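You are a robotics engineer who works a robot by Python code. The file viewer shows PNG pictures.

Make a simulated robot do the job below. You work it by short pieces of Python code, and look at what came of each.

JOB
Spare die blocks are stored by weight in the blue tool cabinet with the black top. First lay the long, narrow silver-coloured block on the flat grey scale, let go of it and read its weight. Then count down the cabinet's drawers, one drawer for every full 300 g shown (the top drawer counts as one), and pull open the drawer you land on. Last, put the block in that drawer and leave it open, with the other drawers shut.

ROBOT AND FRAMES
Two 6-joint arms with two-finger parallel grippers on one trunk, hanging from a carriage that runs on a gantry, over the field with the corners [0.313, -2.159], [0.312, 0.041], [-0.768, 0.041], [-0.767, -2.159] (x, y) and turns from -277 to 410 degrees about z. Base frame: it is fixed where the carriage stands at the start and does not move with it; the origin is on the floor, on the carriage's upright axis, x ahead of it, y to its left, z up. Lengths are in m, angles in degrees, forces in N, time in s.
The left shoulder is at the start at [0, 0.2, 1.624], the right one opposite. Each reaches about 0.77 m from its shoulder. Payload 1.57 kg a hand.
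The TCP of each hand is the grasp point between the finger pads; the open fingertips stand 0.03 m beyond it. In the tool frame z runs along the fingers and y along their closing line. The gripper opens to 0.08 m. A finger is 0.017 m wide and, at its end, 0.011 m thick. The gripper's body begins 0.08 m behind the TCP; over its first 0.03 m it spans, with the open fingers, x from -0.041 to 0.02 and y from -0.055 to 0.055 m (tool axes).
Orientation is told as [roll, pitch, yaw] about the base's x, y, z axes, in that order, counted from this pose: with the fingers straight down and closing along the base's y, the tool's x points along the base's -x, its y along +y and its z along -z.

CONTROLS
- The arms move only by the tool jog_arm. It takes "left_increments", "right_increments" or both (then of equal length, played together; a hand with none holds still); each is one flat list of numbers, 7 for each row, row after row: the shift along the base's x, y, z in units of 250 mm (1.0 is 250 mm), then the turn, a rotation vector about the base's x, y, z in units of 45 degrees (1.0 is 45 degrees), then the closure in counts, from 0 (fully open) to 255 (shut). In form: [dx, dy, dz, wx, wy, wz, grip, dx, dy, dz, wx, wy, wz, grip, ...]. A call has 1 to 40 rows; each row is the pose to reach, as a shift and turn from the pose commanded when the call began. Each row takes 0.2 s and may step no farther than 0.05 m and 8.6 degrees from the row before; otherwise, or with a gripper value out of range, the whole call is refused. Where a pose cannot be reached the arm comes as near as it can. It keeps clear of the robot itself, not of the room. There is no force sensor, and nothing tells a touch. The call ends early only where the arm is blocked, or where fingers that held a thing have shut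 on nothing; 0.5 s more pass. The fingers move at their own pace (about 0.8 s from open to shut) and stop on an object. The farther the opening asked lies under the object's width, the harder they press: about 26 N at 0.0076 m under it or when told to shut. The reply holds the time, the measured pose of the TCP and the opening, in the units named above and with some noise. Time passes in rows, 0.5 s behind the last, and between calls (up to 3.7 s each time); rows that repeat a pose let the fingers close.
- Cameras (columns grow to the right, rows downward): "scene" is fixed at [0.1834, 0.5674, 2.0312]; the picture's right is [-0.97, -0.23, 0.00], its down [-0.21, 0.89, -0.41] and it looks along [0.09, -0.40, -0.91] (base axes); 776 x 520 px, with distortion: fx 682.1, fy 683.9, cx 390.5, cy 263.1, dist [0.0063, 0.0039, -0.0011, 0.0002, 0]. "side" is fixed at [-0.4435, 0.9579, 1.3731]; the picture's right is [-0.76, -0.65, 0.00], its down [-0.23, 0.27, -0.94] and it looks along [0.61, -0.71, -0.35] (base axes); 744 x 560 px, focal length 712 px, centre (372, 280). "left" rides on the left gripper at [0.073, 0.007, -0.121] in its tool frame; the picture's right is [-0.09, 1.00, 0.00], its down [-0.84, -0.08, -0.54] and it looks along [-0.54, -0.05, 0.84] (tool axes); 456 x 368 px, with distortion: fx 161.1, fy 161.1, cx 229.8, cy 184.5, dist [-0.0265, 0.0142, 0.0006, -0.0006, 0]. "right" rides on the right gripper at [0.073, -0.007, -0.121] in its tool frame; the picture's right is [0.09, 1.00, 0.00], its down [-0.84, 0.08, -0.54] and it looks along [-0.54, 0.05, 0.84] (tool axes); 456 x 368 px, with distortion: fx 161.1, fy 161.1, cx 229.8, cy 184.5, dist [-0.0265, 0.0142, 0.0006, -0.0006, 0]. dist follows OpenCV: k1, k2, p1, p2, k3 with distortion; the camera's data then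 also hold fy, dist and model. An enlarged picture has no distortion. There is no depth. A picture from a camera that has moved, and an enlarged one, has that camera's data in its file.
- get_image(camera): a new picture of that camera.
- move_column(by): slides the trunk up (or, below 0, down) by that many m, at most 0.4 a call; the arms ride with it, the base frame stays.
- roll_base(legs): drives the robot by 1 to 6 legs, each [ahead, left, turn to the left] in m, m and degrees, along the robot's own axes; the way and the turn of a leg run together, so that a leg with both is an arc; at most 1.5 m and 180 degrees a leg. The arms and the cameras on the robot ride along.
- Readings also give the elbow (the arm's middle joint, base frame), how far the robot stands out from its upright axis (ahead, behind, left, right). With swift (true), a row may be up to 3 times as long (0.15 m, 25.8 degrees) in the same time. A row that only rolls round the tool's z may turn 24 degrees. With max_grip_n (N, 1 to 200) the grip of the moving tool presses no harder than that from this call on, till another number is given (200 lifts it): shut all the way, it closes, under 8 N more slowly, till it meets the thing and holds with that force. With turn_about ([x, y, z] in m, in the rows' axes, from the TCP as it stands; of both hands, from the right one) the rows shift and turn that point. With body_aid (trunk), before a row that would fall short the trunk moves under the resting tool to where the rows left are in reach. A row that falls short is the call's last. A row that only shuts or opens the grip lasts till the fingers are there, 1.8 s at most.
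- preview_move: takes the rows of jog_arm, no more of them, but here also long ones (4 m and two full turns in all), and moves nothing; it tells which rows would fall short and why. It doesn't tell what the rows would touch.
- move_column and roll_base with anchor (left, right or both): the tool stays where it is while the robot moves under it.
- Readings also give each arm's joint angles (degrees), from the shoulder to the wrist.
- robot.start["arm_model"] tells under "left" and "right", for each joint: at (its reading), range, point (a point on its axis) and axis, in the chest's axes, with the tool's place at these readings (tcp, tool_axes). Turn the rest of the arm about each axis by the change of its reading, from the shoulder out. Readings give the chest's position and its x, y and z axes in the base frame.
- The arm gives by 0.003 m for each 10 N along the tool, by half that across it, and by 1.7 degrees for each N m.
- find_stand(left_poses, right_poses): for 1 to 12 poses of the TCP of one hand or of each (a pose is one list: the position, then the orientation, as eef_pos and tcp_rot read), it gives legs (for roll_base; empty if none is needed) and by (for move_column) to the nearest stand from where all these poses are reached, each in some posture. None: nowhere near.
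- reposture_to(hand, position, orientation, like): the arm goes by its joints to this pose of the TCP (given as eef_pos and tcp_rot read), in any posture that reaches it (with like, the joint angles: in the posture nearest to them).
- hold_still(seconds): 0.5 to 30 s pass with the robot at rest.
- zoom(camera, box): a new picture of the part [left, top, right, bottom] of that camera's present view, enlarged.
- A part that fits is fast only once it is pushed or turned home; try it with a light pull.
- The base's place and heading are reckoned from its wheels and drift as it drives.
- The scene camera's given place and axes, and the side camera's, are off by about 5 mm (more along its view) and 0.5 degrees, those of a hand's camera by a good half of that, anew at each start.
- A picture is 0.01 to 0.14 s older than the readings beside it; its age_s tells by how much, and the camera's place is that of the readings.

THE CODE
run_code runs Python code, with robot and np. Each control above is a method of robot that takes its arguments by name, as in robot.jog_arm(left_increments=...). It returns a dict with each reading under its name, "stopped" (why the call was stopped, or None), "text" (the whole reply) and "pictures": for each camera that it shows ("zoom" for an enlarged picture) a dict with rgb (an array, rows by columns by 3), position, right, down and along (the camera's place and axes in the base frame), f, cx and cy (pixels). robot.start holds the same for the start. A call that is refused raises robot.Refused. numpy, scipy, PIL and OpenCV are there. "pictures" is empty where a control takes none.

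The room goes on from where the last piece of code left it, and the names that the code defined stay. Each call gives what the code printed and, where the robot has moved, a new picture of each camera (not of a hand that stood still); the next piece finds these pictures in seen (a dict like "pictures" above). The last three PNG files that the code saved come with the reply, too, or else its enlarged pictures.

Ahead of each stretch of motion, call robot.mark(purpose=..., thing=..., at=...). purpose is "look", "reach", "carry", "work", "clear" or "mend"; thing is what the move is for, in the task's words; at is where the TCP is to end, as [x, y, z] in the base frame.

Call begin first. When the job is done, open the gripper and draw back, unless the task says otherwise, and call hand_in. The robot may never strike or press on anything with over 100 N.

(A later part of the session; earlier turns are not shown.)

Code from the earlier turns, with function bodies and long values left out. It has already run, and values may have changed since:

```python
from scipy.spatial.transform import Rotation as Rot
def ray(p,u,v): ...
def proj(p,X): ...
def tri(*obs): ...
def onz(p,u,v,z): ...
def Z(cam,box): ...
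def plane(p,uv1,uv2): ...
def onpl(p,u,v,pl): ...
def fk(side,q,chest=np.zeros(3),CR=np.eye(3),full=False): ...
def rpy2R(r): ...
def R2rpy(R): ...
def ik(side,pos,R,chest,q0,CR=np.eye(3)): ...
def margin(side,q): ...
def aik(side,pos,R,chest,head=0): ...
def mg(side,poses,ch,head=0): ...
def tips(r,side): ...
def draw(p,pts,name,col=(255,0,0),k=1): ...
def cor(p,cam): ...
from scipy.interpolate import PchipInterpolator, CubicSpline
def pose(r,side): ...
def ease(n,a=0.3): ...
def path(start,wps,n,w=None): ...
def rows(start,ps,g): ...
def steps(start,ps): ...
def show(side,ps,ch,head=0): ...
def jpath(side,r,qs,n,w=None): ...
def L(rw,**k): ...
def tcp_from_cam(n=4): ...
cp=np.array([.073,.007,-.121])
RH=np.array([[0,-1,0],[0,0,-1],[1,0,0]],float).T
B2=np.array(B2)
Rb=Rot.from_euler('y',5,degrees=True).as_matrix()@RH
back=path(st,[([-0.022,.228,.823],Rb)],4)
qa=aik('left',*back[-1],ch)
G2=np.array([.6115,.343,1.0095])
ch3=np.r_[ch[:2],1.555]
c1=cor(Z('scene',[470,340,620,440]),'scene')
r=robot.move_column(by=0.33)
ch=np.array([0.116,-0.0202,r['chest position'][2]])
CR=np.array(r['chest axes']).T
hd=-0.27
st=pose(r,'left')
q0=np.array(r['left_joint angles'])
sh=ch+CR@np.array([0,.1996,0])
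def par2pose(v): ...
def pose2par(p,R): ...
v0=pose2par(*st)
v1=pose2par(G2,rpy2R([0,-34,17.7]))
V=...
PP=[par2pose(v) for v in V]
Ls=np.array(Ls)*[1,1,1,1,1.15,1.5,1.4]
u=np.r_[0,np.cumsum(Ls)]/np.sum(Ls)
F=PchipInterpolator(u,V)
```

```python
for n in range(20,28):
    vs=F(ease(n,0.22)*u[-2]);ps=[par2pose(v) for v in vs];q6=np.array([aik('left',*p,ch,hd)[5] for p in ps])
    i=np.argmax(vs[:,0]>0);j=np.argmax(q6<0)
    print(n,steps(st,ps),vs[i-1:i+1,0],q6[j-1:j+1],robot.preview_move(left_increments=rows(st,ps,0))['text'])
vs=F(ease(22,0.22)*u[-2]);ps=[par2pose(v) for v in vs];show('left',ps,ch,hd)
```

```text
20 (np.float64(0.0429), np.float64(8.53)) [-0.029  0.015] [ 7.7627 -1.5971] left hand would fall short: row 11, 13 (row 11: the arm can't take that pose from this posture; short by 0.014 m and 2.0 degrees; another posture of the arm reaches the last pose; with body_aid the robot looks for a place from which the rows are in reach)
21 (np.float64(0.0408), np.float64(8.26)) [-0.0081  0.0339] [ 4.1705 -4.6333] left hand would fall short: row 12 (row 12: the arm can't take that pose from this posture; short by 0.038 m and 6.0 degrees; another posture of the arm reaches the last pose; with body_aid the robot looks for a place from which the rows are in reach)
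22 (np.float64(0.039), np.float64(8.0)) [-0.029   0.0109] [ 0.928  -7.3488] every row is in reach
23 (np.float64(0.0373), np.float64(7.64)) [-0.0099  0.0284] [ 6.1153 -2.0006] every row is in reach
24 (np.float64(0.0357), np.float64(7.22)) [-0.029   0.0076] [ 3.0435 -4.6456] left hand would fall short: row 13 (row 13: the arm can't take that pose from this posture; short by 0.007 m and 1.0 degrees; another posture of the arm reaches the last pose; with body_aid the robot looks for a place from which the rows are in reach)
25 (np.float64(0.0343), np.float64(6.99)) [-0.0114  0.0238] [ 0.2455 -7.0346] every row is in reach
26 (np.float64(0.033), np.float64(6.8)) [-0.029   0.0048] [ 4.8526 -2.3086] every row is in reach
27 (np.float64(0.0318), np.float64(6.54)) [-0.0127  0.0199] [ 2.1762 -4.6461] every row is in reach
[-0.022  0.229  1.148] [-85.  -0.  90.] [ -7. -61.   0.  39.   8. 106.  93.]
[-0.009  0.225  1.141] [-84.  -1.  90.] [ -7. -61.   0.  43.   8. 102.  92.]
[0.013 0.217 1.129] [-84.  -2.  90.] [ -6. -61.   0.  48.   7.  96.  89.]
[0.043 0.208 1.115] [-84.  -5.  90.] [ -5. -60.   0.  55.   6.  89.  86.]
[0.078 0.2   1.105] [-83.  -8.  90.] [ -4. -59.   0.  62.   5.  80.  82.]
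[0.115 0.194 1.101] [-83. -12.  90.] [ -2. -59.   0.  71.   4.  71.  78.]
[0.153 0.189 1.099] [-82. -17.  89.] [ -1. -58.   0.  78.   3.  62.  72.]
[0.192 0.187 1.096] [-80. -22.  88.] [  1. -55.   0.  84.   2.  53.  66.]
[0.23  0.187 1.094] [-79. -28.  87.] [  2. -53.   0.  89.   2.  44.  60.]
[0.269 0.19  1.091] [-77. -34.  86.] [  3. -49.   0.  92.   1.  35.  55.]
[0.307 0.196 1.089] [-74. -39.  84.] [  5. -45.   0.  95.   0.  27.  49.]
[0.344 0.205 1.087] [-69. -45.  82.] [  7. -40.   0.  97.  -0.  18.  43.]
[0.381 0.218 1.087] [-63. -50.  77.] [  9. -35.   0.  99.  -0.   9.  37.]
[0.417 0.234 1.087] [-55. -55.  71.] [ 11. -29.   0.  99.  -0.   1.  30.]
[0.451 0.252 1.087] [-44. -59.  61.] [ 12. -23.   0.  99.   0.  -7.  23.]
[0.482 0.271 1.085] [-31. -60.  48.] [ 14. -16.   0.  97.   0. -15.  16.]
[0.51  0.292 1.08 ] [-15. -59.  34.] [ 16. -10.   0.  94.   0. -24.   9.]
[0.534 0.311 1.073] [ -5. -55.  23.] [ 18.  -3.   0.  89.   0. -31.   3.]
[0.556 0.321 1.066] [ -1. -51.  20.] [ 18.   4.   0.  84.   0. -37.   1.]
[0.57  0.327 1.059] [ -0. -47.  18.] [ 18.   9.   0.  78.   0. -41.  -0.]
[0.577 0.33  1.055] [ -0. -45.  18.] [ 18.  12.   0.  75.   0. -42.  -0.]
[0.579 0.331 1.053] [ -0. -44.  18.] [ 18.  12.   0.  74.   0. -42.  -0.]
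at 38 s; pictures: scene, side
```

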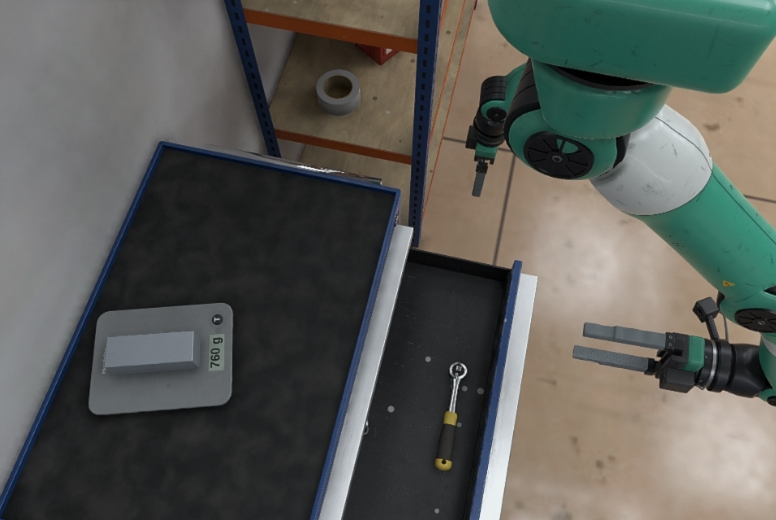

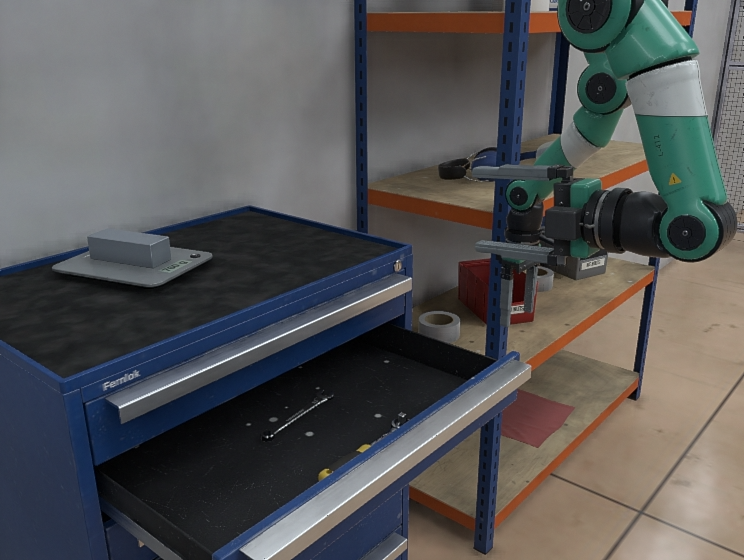

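```python
def sweep(n,dy):
    vs=F(ease(n,0.22)*u[-2]);out=[]
    for v in vs:
        p,R=par2pose(v);wgt=np.interp(v[0],[v0[0],-0.15,0.1,0.33],[0,1,1,0]);out.append((p+[0,dy*wgt,0],R))
    return out
import re
for dy in(-.005,-.003,-.002,-.001,0.001,.002,.003,.005):
    o=[]
    for n in(21,22,23,24,25,26,27):
        t=robot.preview_move(left_increments=rows(st,sweep(n,dy),0))['text']
        o.append('ok' if 'every row' in t else re.search(r'short: (.*?) \(',t).group(1)[:14]+'/'+re.search(r'short by ([\d.]+)',t).group(1))
    print(dy,o)
```

```text
-0.005 ['row 12, 13, 14/0.038', 'row 12, 13, 14/0.017', 'row 13, 14, 15/0.034', 'row 13, 14, 15/0.018', 'row 14, 15, 16/0.031', 'row 14, 15, 16/0.01', 'row 15, 16, 17/0.027']
-0.003 ['row 12, 13, 14/0.038', 'row 12, 13, 14/0.017', 'row 13, 14, 15/0.034', 'row 13, 14/0.018', 'row 14, 15, 16/0.032', 'row 14, 15, 16/0.01', 'row 15, 18/0.021']
-0.002 ['row 12, 13, 14/0.038', 'row 12, 13, 14/0.017', 'row 13, 14, 15/0.034', 'row 13/0.018', 'row 14/0.024', 'row 14, 15, 16/0.01', 'row 15/0.021']
-0.001 ['row 12, 13, 14/0.038', 'ok', 'row 13/0.034', 'row 13/0.015', 'ok', 'row 14/0.006', 'ok']
0.001 ['ok', 'ok', 'ok', 'ok', 'ok', 'row 17/0.018', 'row 18/0.027']
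0.002 ['ok', 'ok', 'ok', 'ok', 'row 16/0.007', 'row 14, 15, 17/0.01', 'row 15, 18/0.021']
0.003 ['ok', 'row 15/0.038', 'row 13, 14, 15/0.034', 'row 13, 16/0.009', 'row 17/0.034', 'row 14, 15, 16/0.016', 'row 15, 18, 19/0.022']
0.005 ['row 12, 13, 14/0.039', 'row 12, 13, 14/0.017', 'row 13, 14, 15/0.034', 'row 13, 14, 15/0.018', 'row 14, 15, 16/0.033', 'row 14, 15, 16/0.017', 'row 15, 16, 17/0.028']
at 38 s; pictures: scene, side
```

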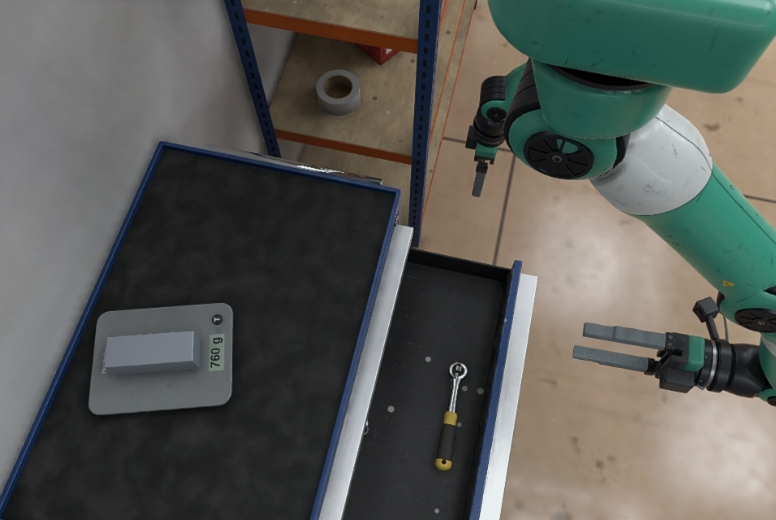

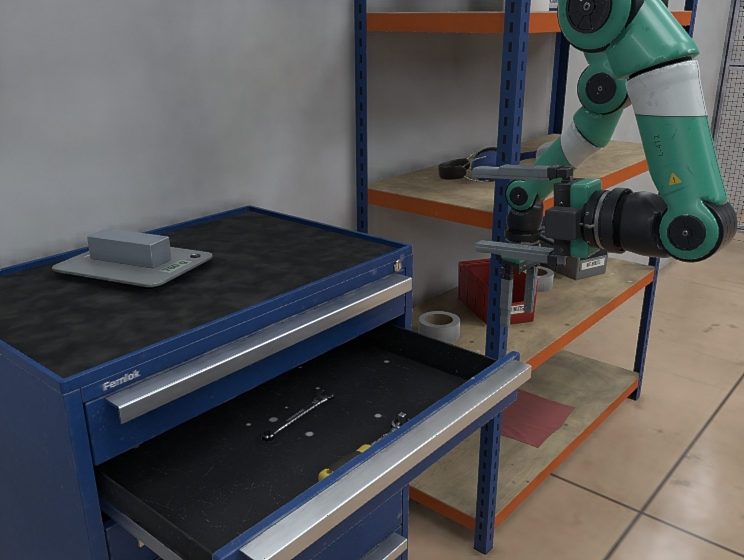

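```python
ps=sweep(22,0.0007)
r=L(rows(st,ps,0))
T=np.r_[tips(r,'left'),B2]
c1=cor(Z('scene',[80,290,250,420]),'scene');draw(c1,T,'c1.png')
c3=Z('left',[130,30,310,180]);draw(c3,T,'c3.png',k=2)
```

```text
{'stopped': None, 'time': 42.0, 'left_eef_pos': [0.4219, 0.2324, 1.0862], 'left_tcp_rot': [-55.1, -55.7, 70.3], 'left_finger_gap': 0.0799, 'left_joint angles': [9.5, -28.1, 0.0, 97.8, 31.3, 1.7, -1.8], 'chest position': [0.1164, -0.0207, 1.554]}
at 42 s; pictures: scene, left, side, c1.png, c3.png
```

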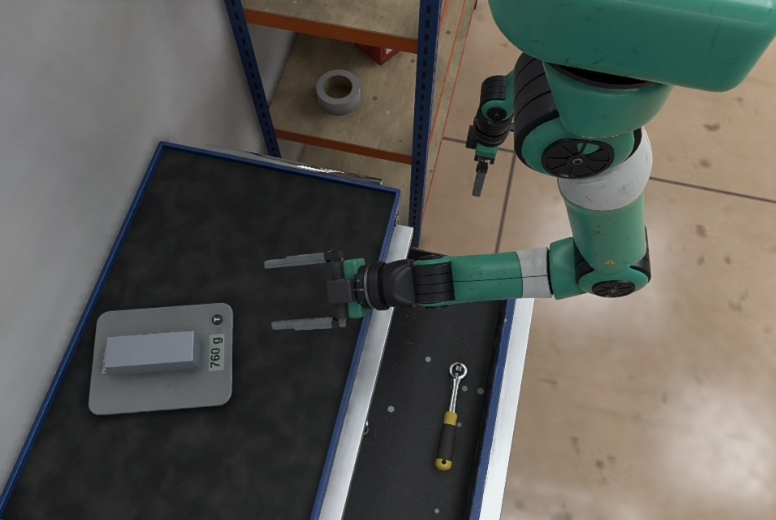

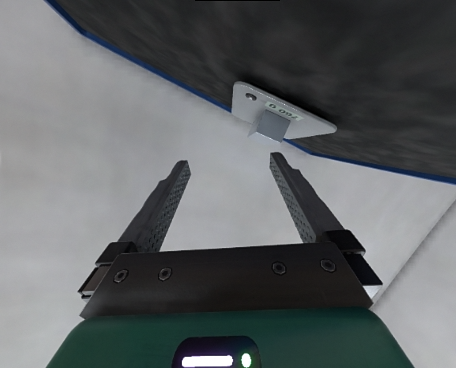

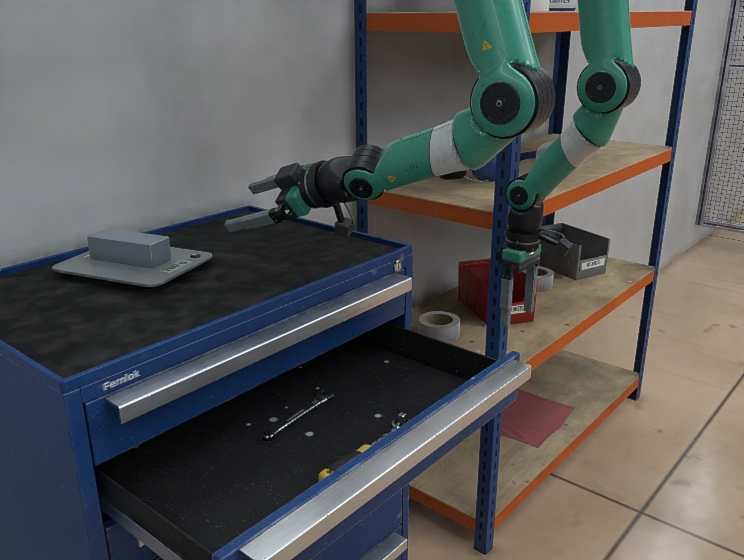

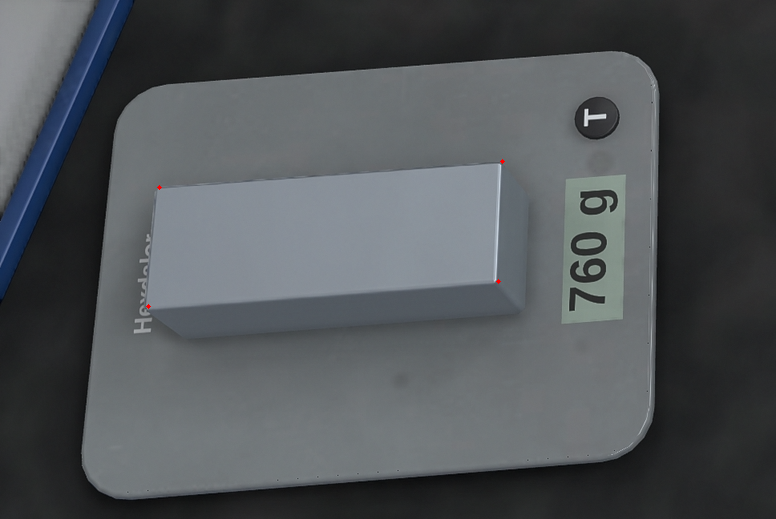

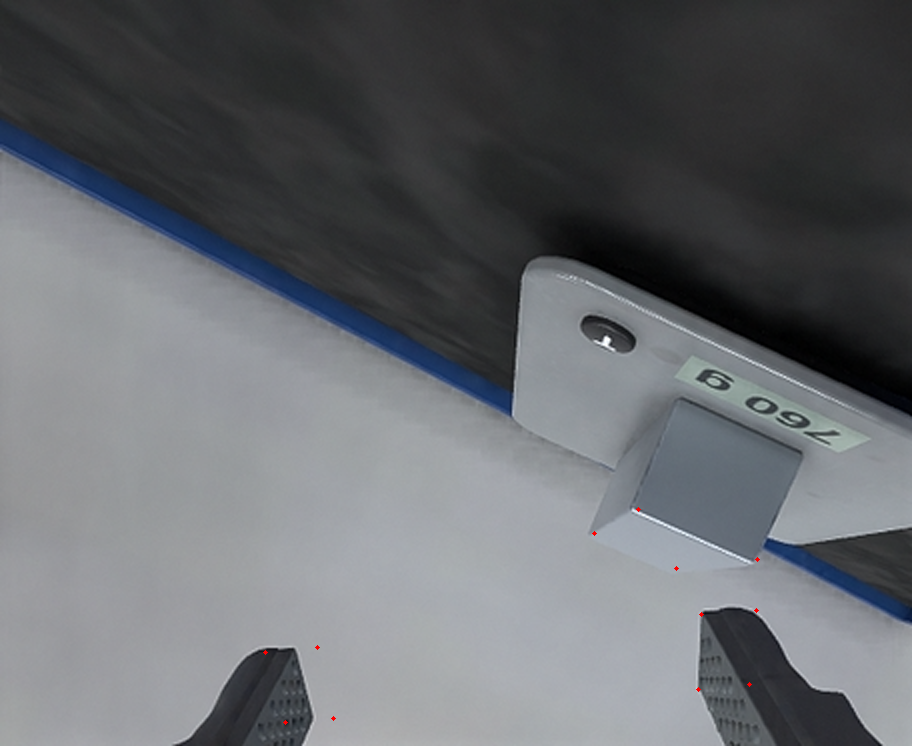

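```python
print(r['text'])
qa=np.array(r['left_joint angles'])
pre=np.array([.577,.331,1.064]);qb=aik('left',pre,rpy2R([0,-44,17.7]),ch,hd);print(qb)
for t in np.linspace(0,1,11):
    p,R=fk('left',qa+(qb-qa)*t,ch,CR)
    tp=[p+R@np.array([x,y,.03]) for x in(-.0085,.0085) for y in(-.051,.051)]
    print(p.round(3),'tip',min(tp,key=lambda v:v[2]).round(3),'cam',(p+R@cp).round(3))
```

```text
time: 42.0
left_eef_pos: [0.4219, 0.2324, 1.0862]
left_tcp_rot: [-55.1, -55.7, 70.3]
left_finger_gap: 0.0799
left_joint angles: [9.5, -28.1, 0.0, 97.8, 31.3, 1.7, -1.8]
left_elbow: [0.0031, 0.1625, 1.2713]
left hand out of reach, approached as far as the arm can: row 15 (row 15: the arm can't take that pose from this posture; short by 0.036 m and 7.0 degrees)
right_eef_pos: [0.1769, -0.2146, 0.8344]
right_tcp_rot: [0.0, 0.0, -0.4]
right_finger_gap: 0.08
right_joint angles: [-5.8, -19.4, 0.0, 60.8, 0.0, -41.3, 5.8]
right_elbow: [0.0448, -0.2276, 1.258]
left joints allow a turn about the tool's z of: [170.0, -250.0]
trunk travel left (down, up): [-0.553, 0.083]
robot x, y, heading: [0.1143, -0.0243, -0.3]
stands out: [0.349, 0.175, 0.306, 0.269]
chest position: [0.1164, -0.0207, 1.554]
chest axes: [[1.0, -0.0047, 0.0], [0.0047, 1.0, 0.0], [0.0, 0.0, 1.0]]
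[ 18.7649  11.5637   0.      77.7302   0.7769 -45.2993  -1.1183]
[0.421 0.232 1.084] tip [0.432 0.275 1.044] cam [0.292 0.179 1.059]
[0.442 0.232 1.076] tip [0.453 0.276 1.037] cam [0.31  0.185 1.056]
[0.462 0.234 1.069] tip [0.473 0.278 1.03 ] cam [0.328 0.192 1.053]
[0.481 0.238 1.063] tip [0.491 0.284 1.026] cam [0.345 0.2   1.053]
[0.499 0.245 1.058] tip [0.508 0.291 1.022] cam [0.362 0.211 1.054]
[0.516 0.254 1.055] tip [0.524 0.302 1.02 ] cam [0.378 0.222 1.057]
[0.531 0.265 1.053] tip [0.538 0.314 1.019] cam [0.393 0.235 1.061]
[0.545 0.279 1.053] tip [0.55  0.329 1.02 ] cam [0.408 0.249 1.068]
[0.558 0.295 1.055] tip [0.561 0.346 1.024] cam [0.421 0.264 1.077]
[0.568 0.312 1.058] tip [0.569 0.364 1.029] cam [0.434 0.28  1.088]
[0.577 0.331 1.064] tip [0.607 0.287 1.037] cam [0.445 0.296 1.1  ]
at 42 s; pictures: none, as the robot has not moved
```

```python
for pre,tl in(([.555,.324,1.082],54),([.565,.327,1.08],51)):
    pre=np.array(pre);qb=aik('left',pre,rpy2R([0,-tl,17.7]),ch,hd);print(qb)
    for t in np.linspace(0,1,9):
        p,R=fk('left',qa+(qb-qa)*t,ch,CR)
        tp=[p+R@np.array([x,y,.03]) for x in(-.0085,.0085) for y in(-.051,.051)]
        print(p.round(3),'tip',min(tp,key=lambda v:v[2]).round(3),'cam',(p+R@cp).round(3))
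```

```text
[ 18.908    2.1358   0.      87.1072   1.3147 -35.2537  -1.625 ]
[0.421 0.232 1.084] tip [0.432 0.275 1.044] cam [0.292 0.179 1.059]
[0.442 0.234 1.08 ] tip [0.453 0.278 1.041] cam [0.311 0.187 1.058]
[0.463 0.238 1.077] tip [0.474 0.284 1.04 ] cam [0.329 0.196 1.058]
[0.482 0.245 1.075] tip [0.492 0.292 1.039] cam [0.346 0.207 1.06 ]
[0.5   0.256 1.073] tip [0.509 0.304 1.04 ] cam [0.363 0.221 1.063]
[0.516 0.269 1.073] tip [0.525 0.319 1.042] cam [0.379 0.235 1.068]
[0.531 0.285 1.074] tip [0.538 0.336 1.045] cam [0.393 0.252 1.075]
[0.544 0.303 1.077] tip [0.549 0.356 1.05 ] cam [0.407 0.269 1.083]
[0.555 0.324 1.082] tip [0.589 0.281 1.058] cam [0.419 0.288 1.094]
[ 18.8172   5.3765   0.      84.924    1.0393 -39.3082  -1.3373]
[0.421 0.232 1.084] tip [0.432 0.275 1.044] cam [0.292 0.179 1.059]
[0.444 0.233 1.079] tip [0.455 0.277 1.04 ] cam [0.313 0.187 1.058]
[0.467 0.237 1.075] tip [0.477 0.282 1.037] cam [0.332 0.196 1.057]
[0.487 0.244 1.071] tip [0.498 0.291 1.036] cam [0.351 0.208 1.059]
[0.507 0.255 1.069] tip [0.516 0.303 1.035] cam [0.369 0.221 1.063]
[0.524 0.269 1.069] tip [0.532 0.318 1.037] cam [0.386 0.237 1.068]
[0.54  0.285 1.071] tip [0.546 0.337 1.04 ] cam [0.402 0.254 1.076]
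[0.554 0.305 1.074] tip [0.558 0.358 1.046] cam [0.417 0.272 1.087]
[0.565 0.327 1.08 ] tip [0.598 0.284 1.055] cam [0.43  0.291 1.099]
at 42 s; pictures: none, as the robot has not moved
```

```python
pre=np.array([.555,.324,1.082]);qb=aik('left',pre,rpy2R([0,-54,17.7]),ch,hd)
r=robot.reposture_to(hand='left',position=list(pre),orientation=[0,-54,17.7],like=[float(v) for v in qb]);print(r['text'])
st=pose(r,'left');assert np.linalg.norm(st[0]-pre)<0.005
G2=np.array([.6125,.344,1.0095])
ps=path(st,[([.59,.3365,1.046],[0,-43,17.7]),(G2,[0,-36,17.7])],8)
r=L(rows(st,ps,0))
Z('side',[60,195,215,311]);
```

```text
time: 43.7
left_eef_pos: [0.5552, 0.3231, 1.0822]
left_tcp_rot: [-0.5, -53.9, 18.0]
left_finger_gap: 0.0799
left_joint angles: [19.1, 2.2, 0.0, 86.5, 1.8, -34.8, -2.0]
left_elbow: [0.164, 0.1925, 1.2537]
right_eef_pos: [0.1768, -0.2145, 0.8344]
right_tcp_rot: [0.0, 0.0, -0.4]
right_finger_gap: 0.08
right_joint angles: [-5.8, -19.4, 0.0, 60.8, 0.0, -41.4, 5.7]
right_elbow: [0.0448, -0.2276, 1.258]
trunk travel left (down, up): [-0.554, 0.082]
robot x, y, heading: [0.1143, -0.0243, -0.3]
stands out: [0.48, 0.135, 0.405, 0.269]
chest position: [0.1163, -0.0207, 1.554]
chest axes: [[1.0, -0.0047, 0.0], [0.0047, 1.0, 0.0], [0.0, 0.0, 1.0]]
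{'stopped': None, 'time': 45.9, 'left_eef_pos': [0.6104, 0.3451, 1.011], 'left_tcp_rot': [0.5, -36.1, 17.3], 'left_finger_gap': 0.0799, 'left_joint angles': [18.8, 30.1, 0.0, 38.8, 0.3, -32.8, -1.3], 'chest position': [0.1163, -0.0208, 1.554]}
at 46 s; pictures: scene, left, side, 157_zoom.png
```

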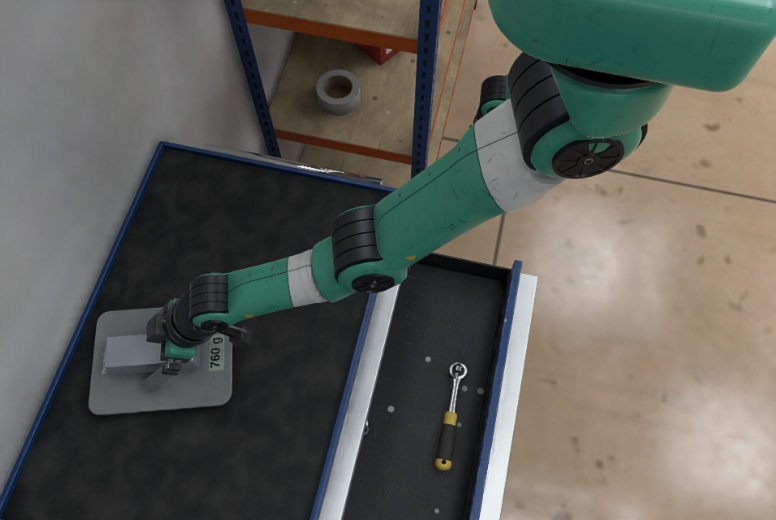

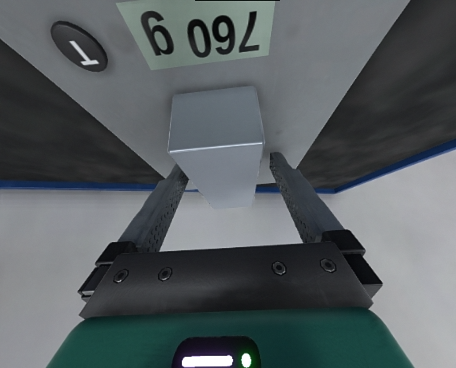

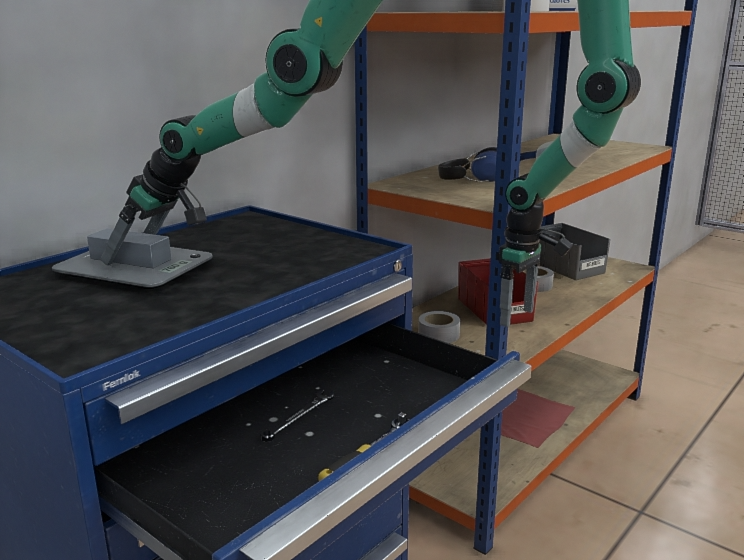

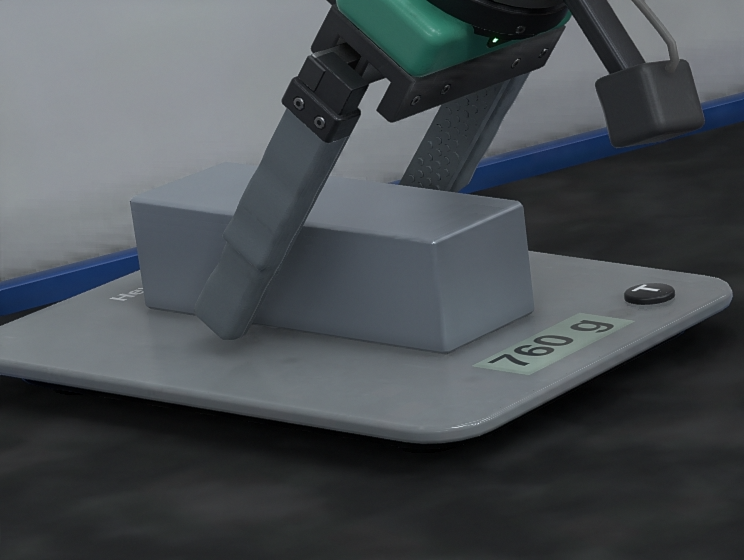

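```python
r=L([0,0,0,0,0,0,255]);grip2=seen['left']
st=pose(r,'left');Gp,GR=st
Bw=np.r_[B2,B2-[0,0,.04]];Bt=(Bw-Gp)@GR
def Rl(tilt,yaw):
    return (Rot.from_euler('z',yaw,degrees=True)*Rot.from_euler('y',-tilt,degrees=True)*Rot.from_euler('z',-17.5,degrees=True)).as_matrix()@GR
ps=path(st,[([.598,.346,1.05],Rl(6,19)),([.45,.42,1.062],Rl(12,42)),([.28,.46,1.048],Rl(11.5,72)),([.195,.465,.99],Rl(5,87)),([.19,.465,.89],Rl(0,90))],24,w=[1.2,1,1,1,1])
for p,R in ps:
    W=Bt@R.T+p;print(p.round(3),aik('left',p,R,ch,hd).round(),'blk low',W[:,2].min().round(3),'max x',W[:,0].max().round(3),'cam',(p+R@cp).round(3))
print(steps(st,ps),robot.preview_move(left_increments=rows(st,ps,255))['text'])
```

```text
{'stopped': None, 'time': 47.1, 'left_eef_pos': [0.6106, 0.3449, 1.011], 'left_tcp_rot': [0.4, -36.2, 17.4], 'left_finger_gap': 0.0501, 'left_joint angles': [18.9, 30.1, 0.0, 38.8, 0.7, -32.7, -1.6], 'chest position': [0.1164, -0.0209, 1.554]}
[0.61  0.345 1.013] [ 19.  29.   0.  41.   1. -34.  -2.] blk low 0.977 max x 0.692 cam [0.484 0.312 1.067]
[0.609 0.345 1.02 ] [ 19.  27.   0.  47.   1. -36.  -1.] blk low 0.983 max x 0.691 cam [0.482 0.311 1.072]
[0.606 0.345 1.034] [ 19.  23.   0.  56.   0. -39.  -1.] blk low 0.995 max x 0.689 cam [0.477 0.31  1.081]
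[0.6   0.346 1.049] [ 19.  19.   0.  64.  -0. -41.   0.] blk low 1.007 max x 0.684 cam [0.47  0.308 1.09 ]
[0.588 0.349 1.053] [ 20.  16.   0.  69.  -2. -42.   2.] blk low 1.011 max x 0.673 cam [0.458 0.308 1.091]
[0.566 0.36  1.056] [ 21.  11.   0.  75.  -4. -42.   5.] blk low 1.013 max x 0.651 cam [0.438 0.311 1.091]
[0.536 0.377 1.059] [ 24.   6.   0.  82.  -6. -42.   8.] blk low 1.014 max x 0.62 cam [0.411 0.318 1.09 ]
[0.501 0.397 1.061] [ 27.   2.   0.  87.  -8. -42.  11.] blk low 1.015 max x 0.584 cam [0.382 0.325 1.089]
[0.467 0.414 1.062] [ 30.  -2.   0.  92. -11. -42.  14.] blk low 1.015 max x 0.547 cam [0.355 0.331 1.089]
[0.435 0.425 1.062] [ 33.  -6.   0.  95. -14. -43.  18.] blk low 1.015 max x 0.512 cam [0.332 0.332 1.088]
[0.403 0.435 1.061] [ 35.  -9.   0.  98. -17. -43.  23.] blk low 1.014 max x 0.476 cam [0.309 0.332 1.086]
[0.37  0.443 1.059] [ 38. -12.   0. 100. -20. -43.  27.] blk low 1.012 max x 0.438 cam [0.287 0.332 1.084]
[0.337 0.451 1.056] [ 41. -15.   0. 102. -23. -43.  32.] blk low 1.009 max x 0.399 cam [0.266 0.332 1.082]
[0.305 0.457 1.052] [ 45. -17.   0. 103. -26. -43.  35.] blk low 1.005 max x 0.361 cam [0.246 0.331 1.078]
[0.275 0.46  1.047] [ 48. -19.   0. 103. -28. -43.  38.] blk low 1.001 max x 0.324 cam [0.228 0.33  1.075]
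[0.241 0.463 1.034] [ 54. -20.   0. 102. -27. -43.  39.] blk low 0.989 max x 0.283 cam [0.208 0.329 1.066]
[0.21  0.464 1.013] [ 60. -20.   0.  98. -26. -41.  39.] blk low 0.971 max x 0.244 cam [0.189 0.33  1.051]
[0.195 0.465 0.99 ] [ 63. -18.   0.  93. -26. -39.  40.] blk low 0.949 max x 0.225 cam [0.182 0.331 1.033]
[0.193 0.465 0.965] [ 63. -16.   0.  85. -28. -37.  44.] blk low 0.926 max x 0.22 cam [0.182 0.332 1.012]
[0.191 0.465 0.94 ] [ 63. -12.   0.  77. -31. -33.  48.] blk low 0.902 max x 0.218 cam [0.183 0.333 0.99 ]
[0.19  0.465 0.917] [ 64.  -9.   0.  68. -35. -29.  53.] blk low 0.881 max x 0.216 cam [0.184 0.334 0.97 ]
[0.19  0.465 0.901] [ 64.  -7.   0.  60. -39. -25.  58.] blk low 0.865 max x 0.216 cam [0.184 0.334 0.955]
[0.19  0.465 0.892] [ 64.  -5.   0.  56. -42. -23.  61.] blk low 0.856 max x 0.216 cam [0.184 0.335 0.947]
[0.19  0.465 0.89 ] [ 64.  -4.   0.  55. -43. -23.  62.] blk low 0.854 max x 0.216 cam [0.184 0.335 0.945]
(np.float64(0.0397), np.float64(5.97)) every row is in reach
at 47 s; pictures: scene, left, side
```

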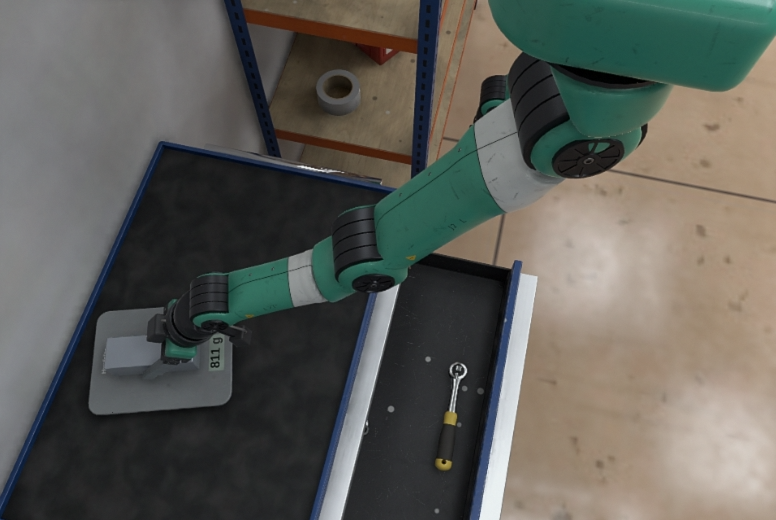

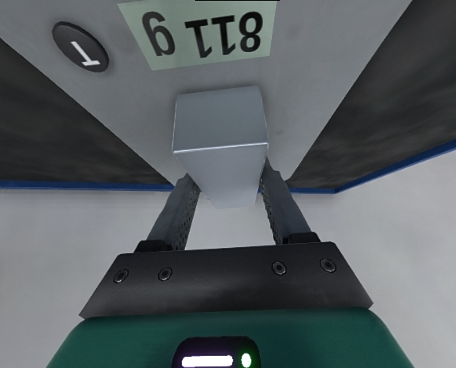

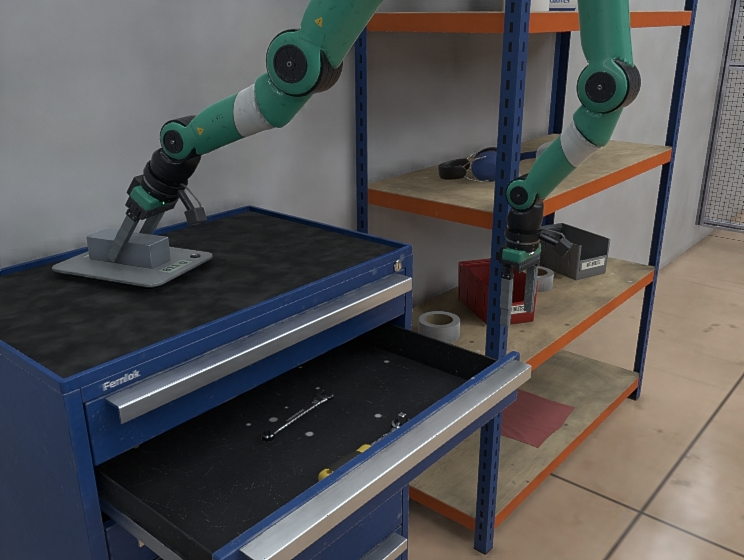

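```python
ps=path(st,[([.598,.346,1.05],Rl(5,19)),([.45,.42,1.06],Rl(9,42)),([.28,.467,1.046],Rl(8.5,72)),([.193,.475,.99],Rl(3,87)),([.187,.475,.89],Rl(0,90))],24,w=[1.2,1,1,1,1])
robot.mark(purpose='carry',thing='long, narrow silver-coloured block',at=[.187,.475,.792])
r=L(rows(st,ps,255))
p,R=pose(r,'left');W=Bt@R.T+p;print(W)
foot=W[:4].copy();foot[:,2]=0.756
c2=cor(Z('side',[120,300,440,541]),'side');draw(c2,np.r_[W,foot],'c2.png')
```

```text
{'stopped': None, 'time': 53.0, 'left_eef_pos': [0.1873, 0.4756, 0.8886], 'left_tcp_rot': [0.5, -36.0, 89.7], 'left_finger_gap': 0.0501, 'left_joint angles': [66.5, -1.6, 0.0, 50.1, -44.3, -20.4, 61.8], 'chest position': [0.1163, -0.021, 1.554]}
[[0.2131 0.5528 0.8925]
 [0.2133 0.4198 0.8942]
 [0.1655 0.4197 0.893 ]
 [0.1655 0.5527 0.892 ]
 [0.2131 0.5527 0.8525]
 [0.2133 0.4197 0.8542]
 [0.1654 0.4196 0.853 ]
 [0.1654 0.5526 0.852 ]]
at 53 s; pictures: scene, left, side, c2.png
```

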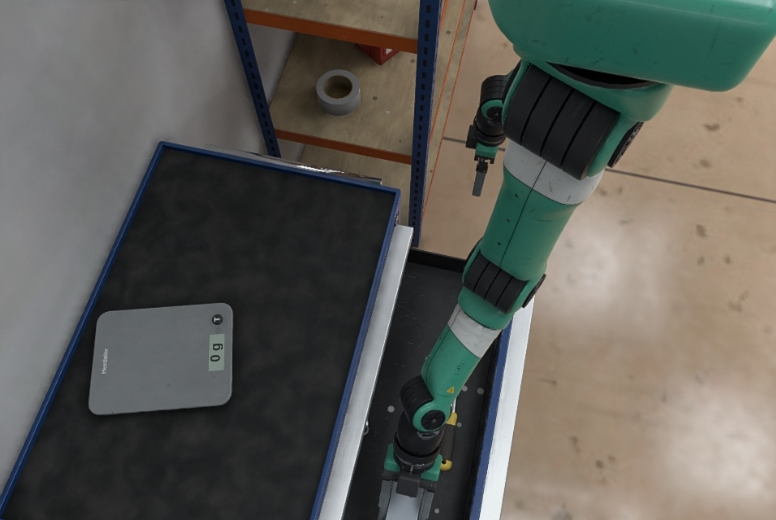

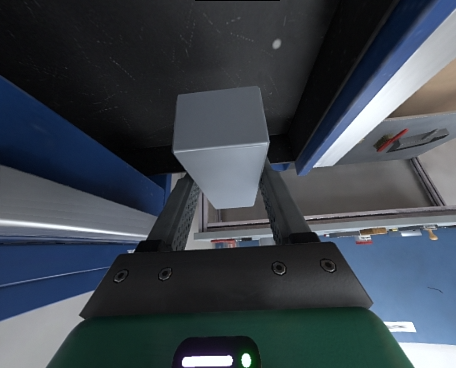

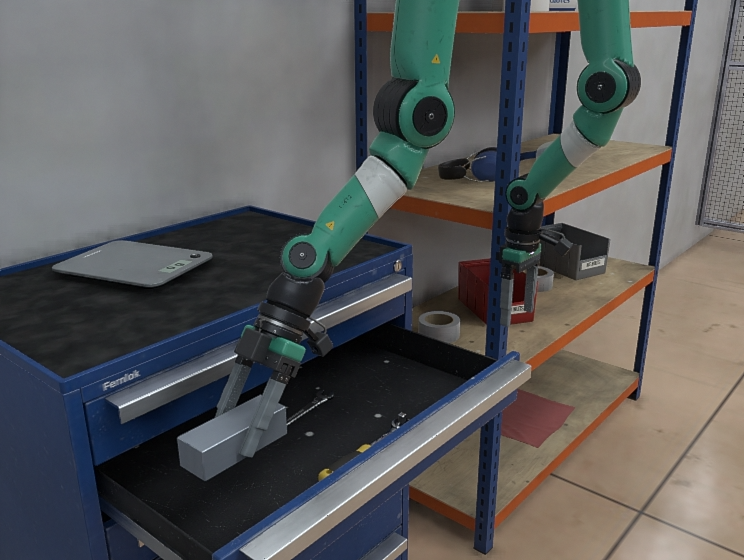

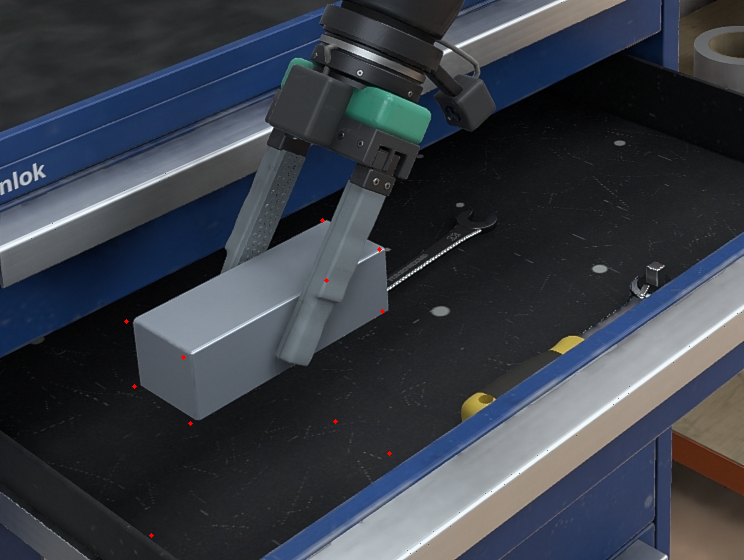

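```python
lf0=seen['left']
r=robot.move_column(by=-0.08);print(r['text'])
p,R=pose(r,'left');W=Bt@R.T+p;print(W[4:])
print('floor spot',tri((lf0,276.5,44),(cor(seen['scene'],'scene'),436.5,511)))
foot=W[:4].copy();foot[:,2]=0.756
c2=cor(Z('side',[150,400,363,560]),'side');draw(c2,np.r_[W,foot],'c2.png')
```

```text
time: 54.6
left_eef_pos: [0.1877, 0.475, 0.8095]
left_tcp_rot: [0.5, -36.0, 89.7]
left_finger_gap: 0.0501
left_joint angles: [66.3, -1.5, 0.0, 50.0, -44.4, -20.4, 62.0]
left_elbow: [0.1275, 0.2039, 1.1717]
right_eef_pos: [0.1772, -0.2152, 0.7545]
right_tcp_rot: [0.0, 0.0, -0.4]
right_finger_gap: 0.08
right_joint angles: [-5.5, -19.3, 0.0, 60.7, 0.0, -41.3, 5.4]
right_elbow: [0.0476, -0.227, 1.1773]
trunk travel left (down, up): [-0.474, 0.162]
robot x, y, heading: [0.1144, -0.0243, -0.3]
stands out: [0.276, 0.135, 0.52, 0.269]
chest position: [0.1167, -0.0214, 1.4757]
chest axes: [[1.0, -0.0047, 0.0001], [0.0047, 1.0, -0.0003], [-0.0001, 0.0003, 1.0]]
[[0.2135 0.5521 0.7734]
 [0.2137 0.4191 0.7751]
 [0.1658 0.419  0.7739]
 [0.1658 0.552  0.7729]]
floor spot (array([0.1288, 0.4512, 0.7469]), [0.0011, 0.0011])
at 55 s; pictures: scene, right, left, side, c2.png
```

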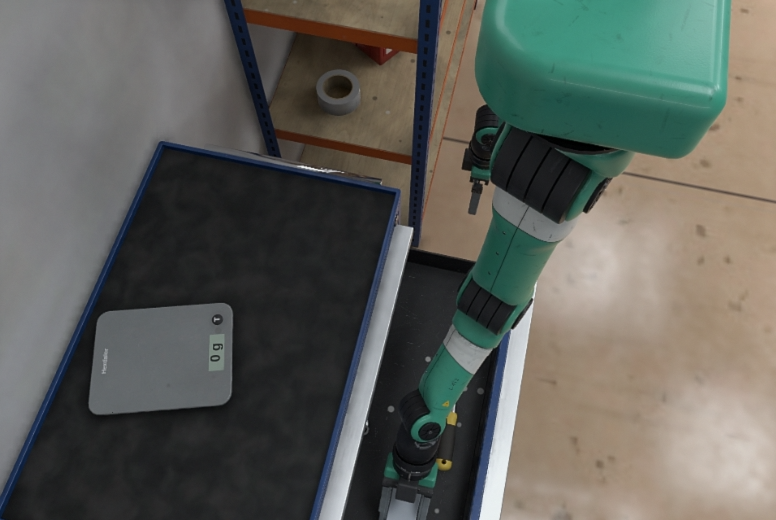

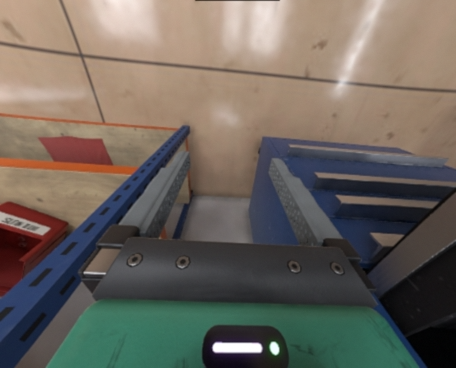

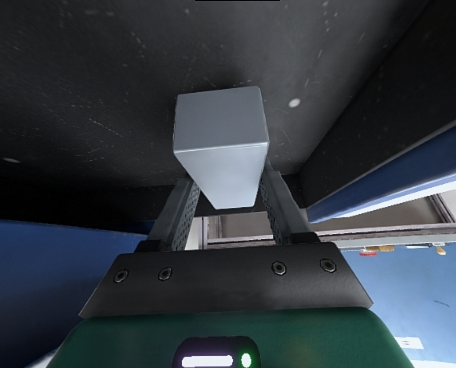

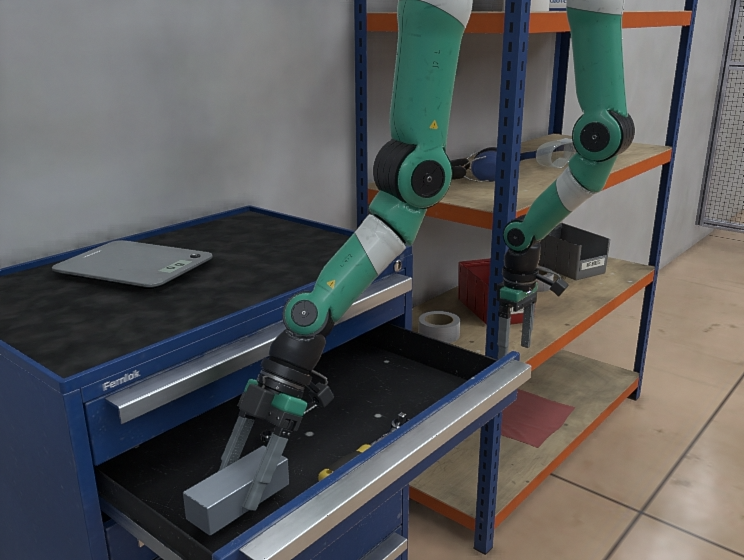

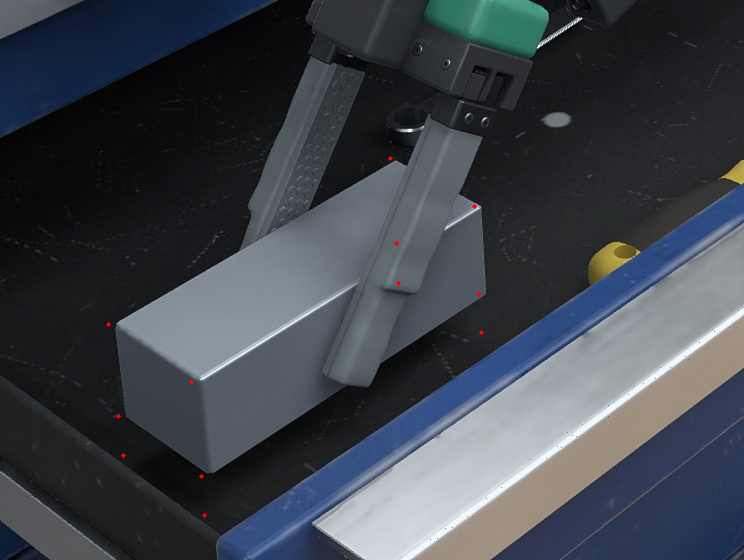

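```python
lf1=seen['left'];scn=cor(seen['scene'],'scene')
print(tri((lf0,276.5,44),(lf1,294.3,103)),tri((lf1,294.3,103),(scn,436.5,511)))
print(onz(scn,436.5,511,.756),onz(lf1,294.3,103,.756),onz(lf0,276.5,44,.756))
```

```text
(array([0.1329, 0.4415, 0.7644]), [0.0004, 0.0004]) (array([0.1292, 0.4519, 0.7542]), [0.001, 0.001])
[0.1302 0.4524 0.756 ] [0.1291 0.4498 0.756 ] [0.1302 0.4459 0.756 ]
at 55 s; pictures: none, as the robot has not moved
```

```python
st=pose(r,'left')
ps=path(st,[(st[0]+[0,-0.002,-0.0185],st[1])],5)
r=L(rows(st,ps,255))
c2=cor(Z('side',[150,400,363,560]),'side')
```

```text
{'stopped': None, 'time': 56.0, 'left_eef_pos': [0.1887, 0.4722, 0.7917], 'left_tcp_rot': [0.1, -36.2, 89.9], 'left_finger_gap': 0.0501, 'left_joint angles': [66.0, 3.0, 0.0, 37.4, -65.4, -15.6, 84.4], 'chest position': [0.1166, -0.0213, 1.476]}
at 56 s; pictures: scene, left, side, 172_zoom.png
```

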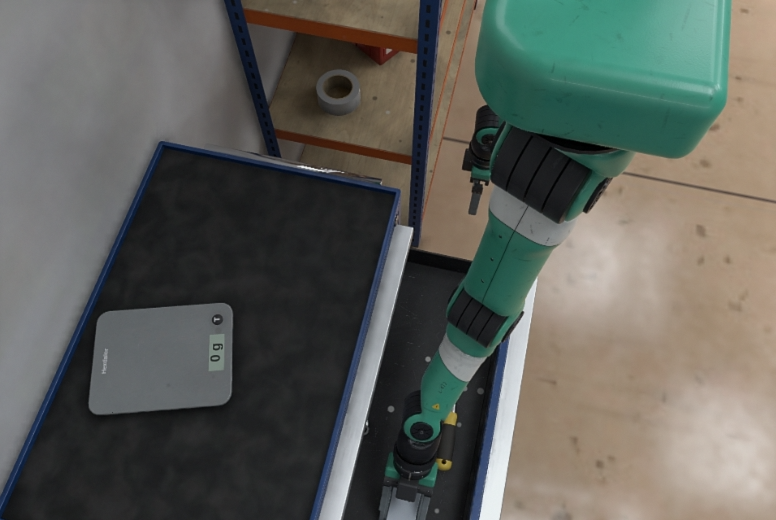

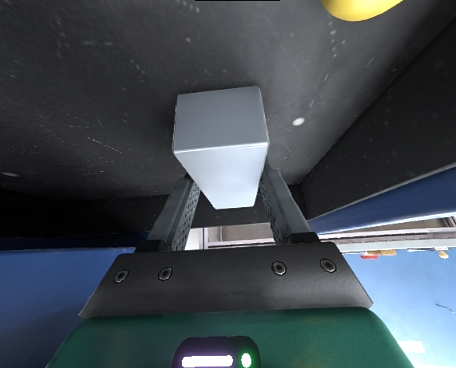

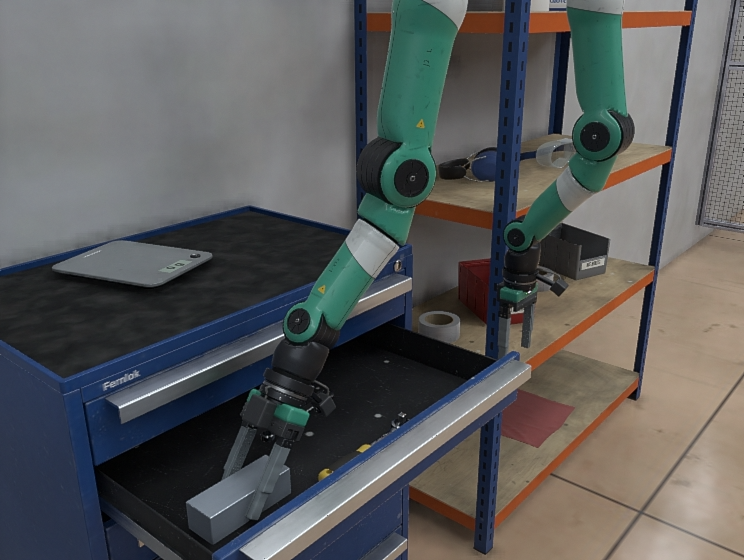

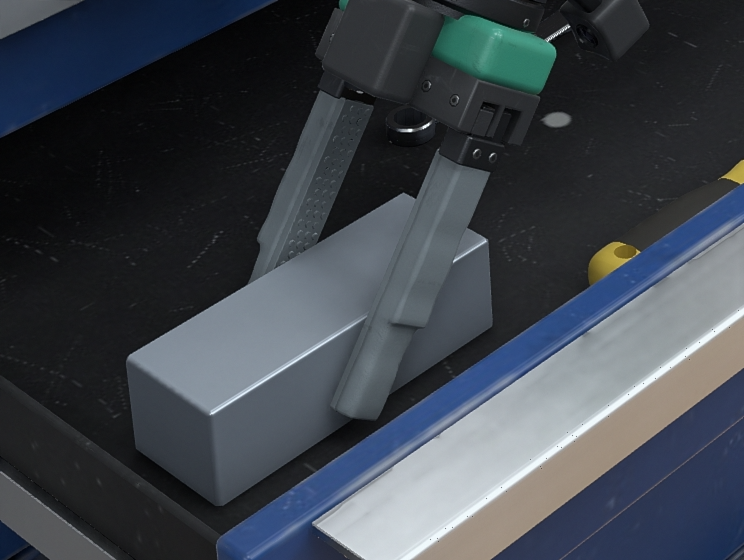

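```python
st=pose(r,'left')
ps=path(st,[([.187,.465,.85],Rl(1,90)),([.16,.44,.96],Rl(9,87))],9)
show('left',ps,np.array(r['chest position']),hd)
robot.mark(purpose='clear',thing='long, narrow silver-coloured block',at=[.16,.44,.96])
r=L(rows(st,[st]+ps,0))
Z('side',[60,330,366,560]);Z('side',[330,240,560,560]);Z('right',[240,110,400,270]);
```

```text
[0.189 0.472 0.797] [  0. -36.  90.] [ 66.   1.   0.  41. -58. -17.  77.]
[0.188 0.47  0.815] [  0. -36.  90.] [ 66.  -4.   0.  54. -42. -22.  60.]
[0.187 0.466 0.84 ] [  0. -37.  90.] [ 65.  -9.   0.  67. -33. -28.  50.]
[0.186 0.462 0.865] [  0. -38.  90.] [ 65. -13.   0.  78. -29. -33.  45.]
[0.182 0.458 0.89 ] [  0. -39.  89.] [ 65. -17.   0.  87. -27. -37.  41.]
[0.176 0.452 0.914] [  0. -41.  89.] [ 66. -21.   0.  95. -25. -38.  38.]
[0.168 0.446 0.938] [  0. -43.  88.] [ 68. -25.   0. 102. -23. -38.  33.]
[0.162 0.441 0.955] [  0. -45.  87.] [ 70. -28.   0. 107. -20. -37.  29.]
[0.16 0.44 0.96] [  0. -45.  87.] [ 71. -29.   0. 108. -20. -37.  27.]
{'stopped': None, 'time': 59.2, 'left_eef_pos': [0.1591, 0.4402, 0.9572], 'left_tcp_rot': [0.8, -45.2, 86.9], 'left_finger_gap': 0.08, 'left_joint angles': [70.6, -29.0, 0.0, 107.8, -21.0, -36.9, 28.9], 'chest position': [0.1166, -0.0212, 1.4758]}
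at 59 s; pictures: scene, left, side, 176_zoom.png, 177_zoom.png, 178_zoom.png
```

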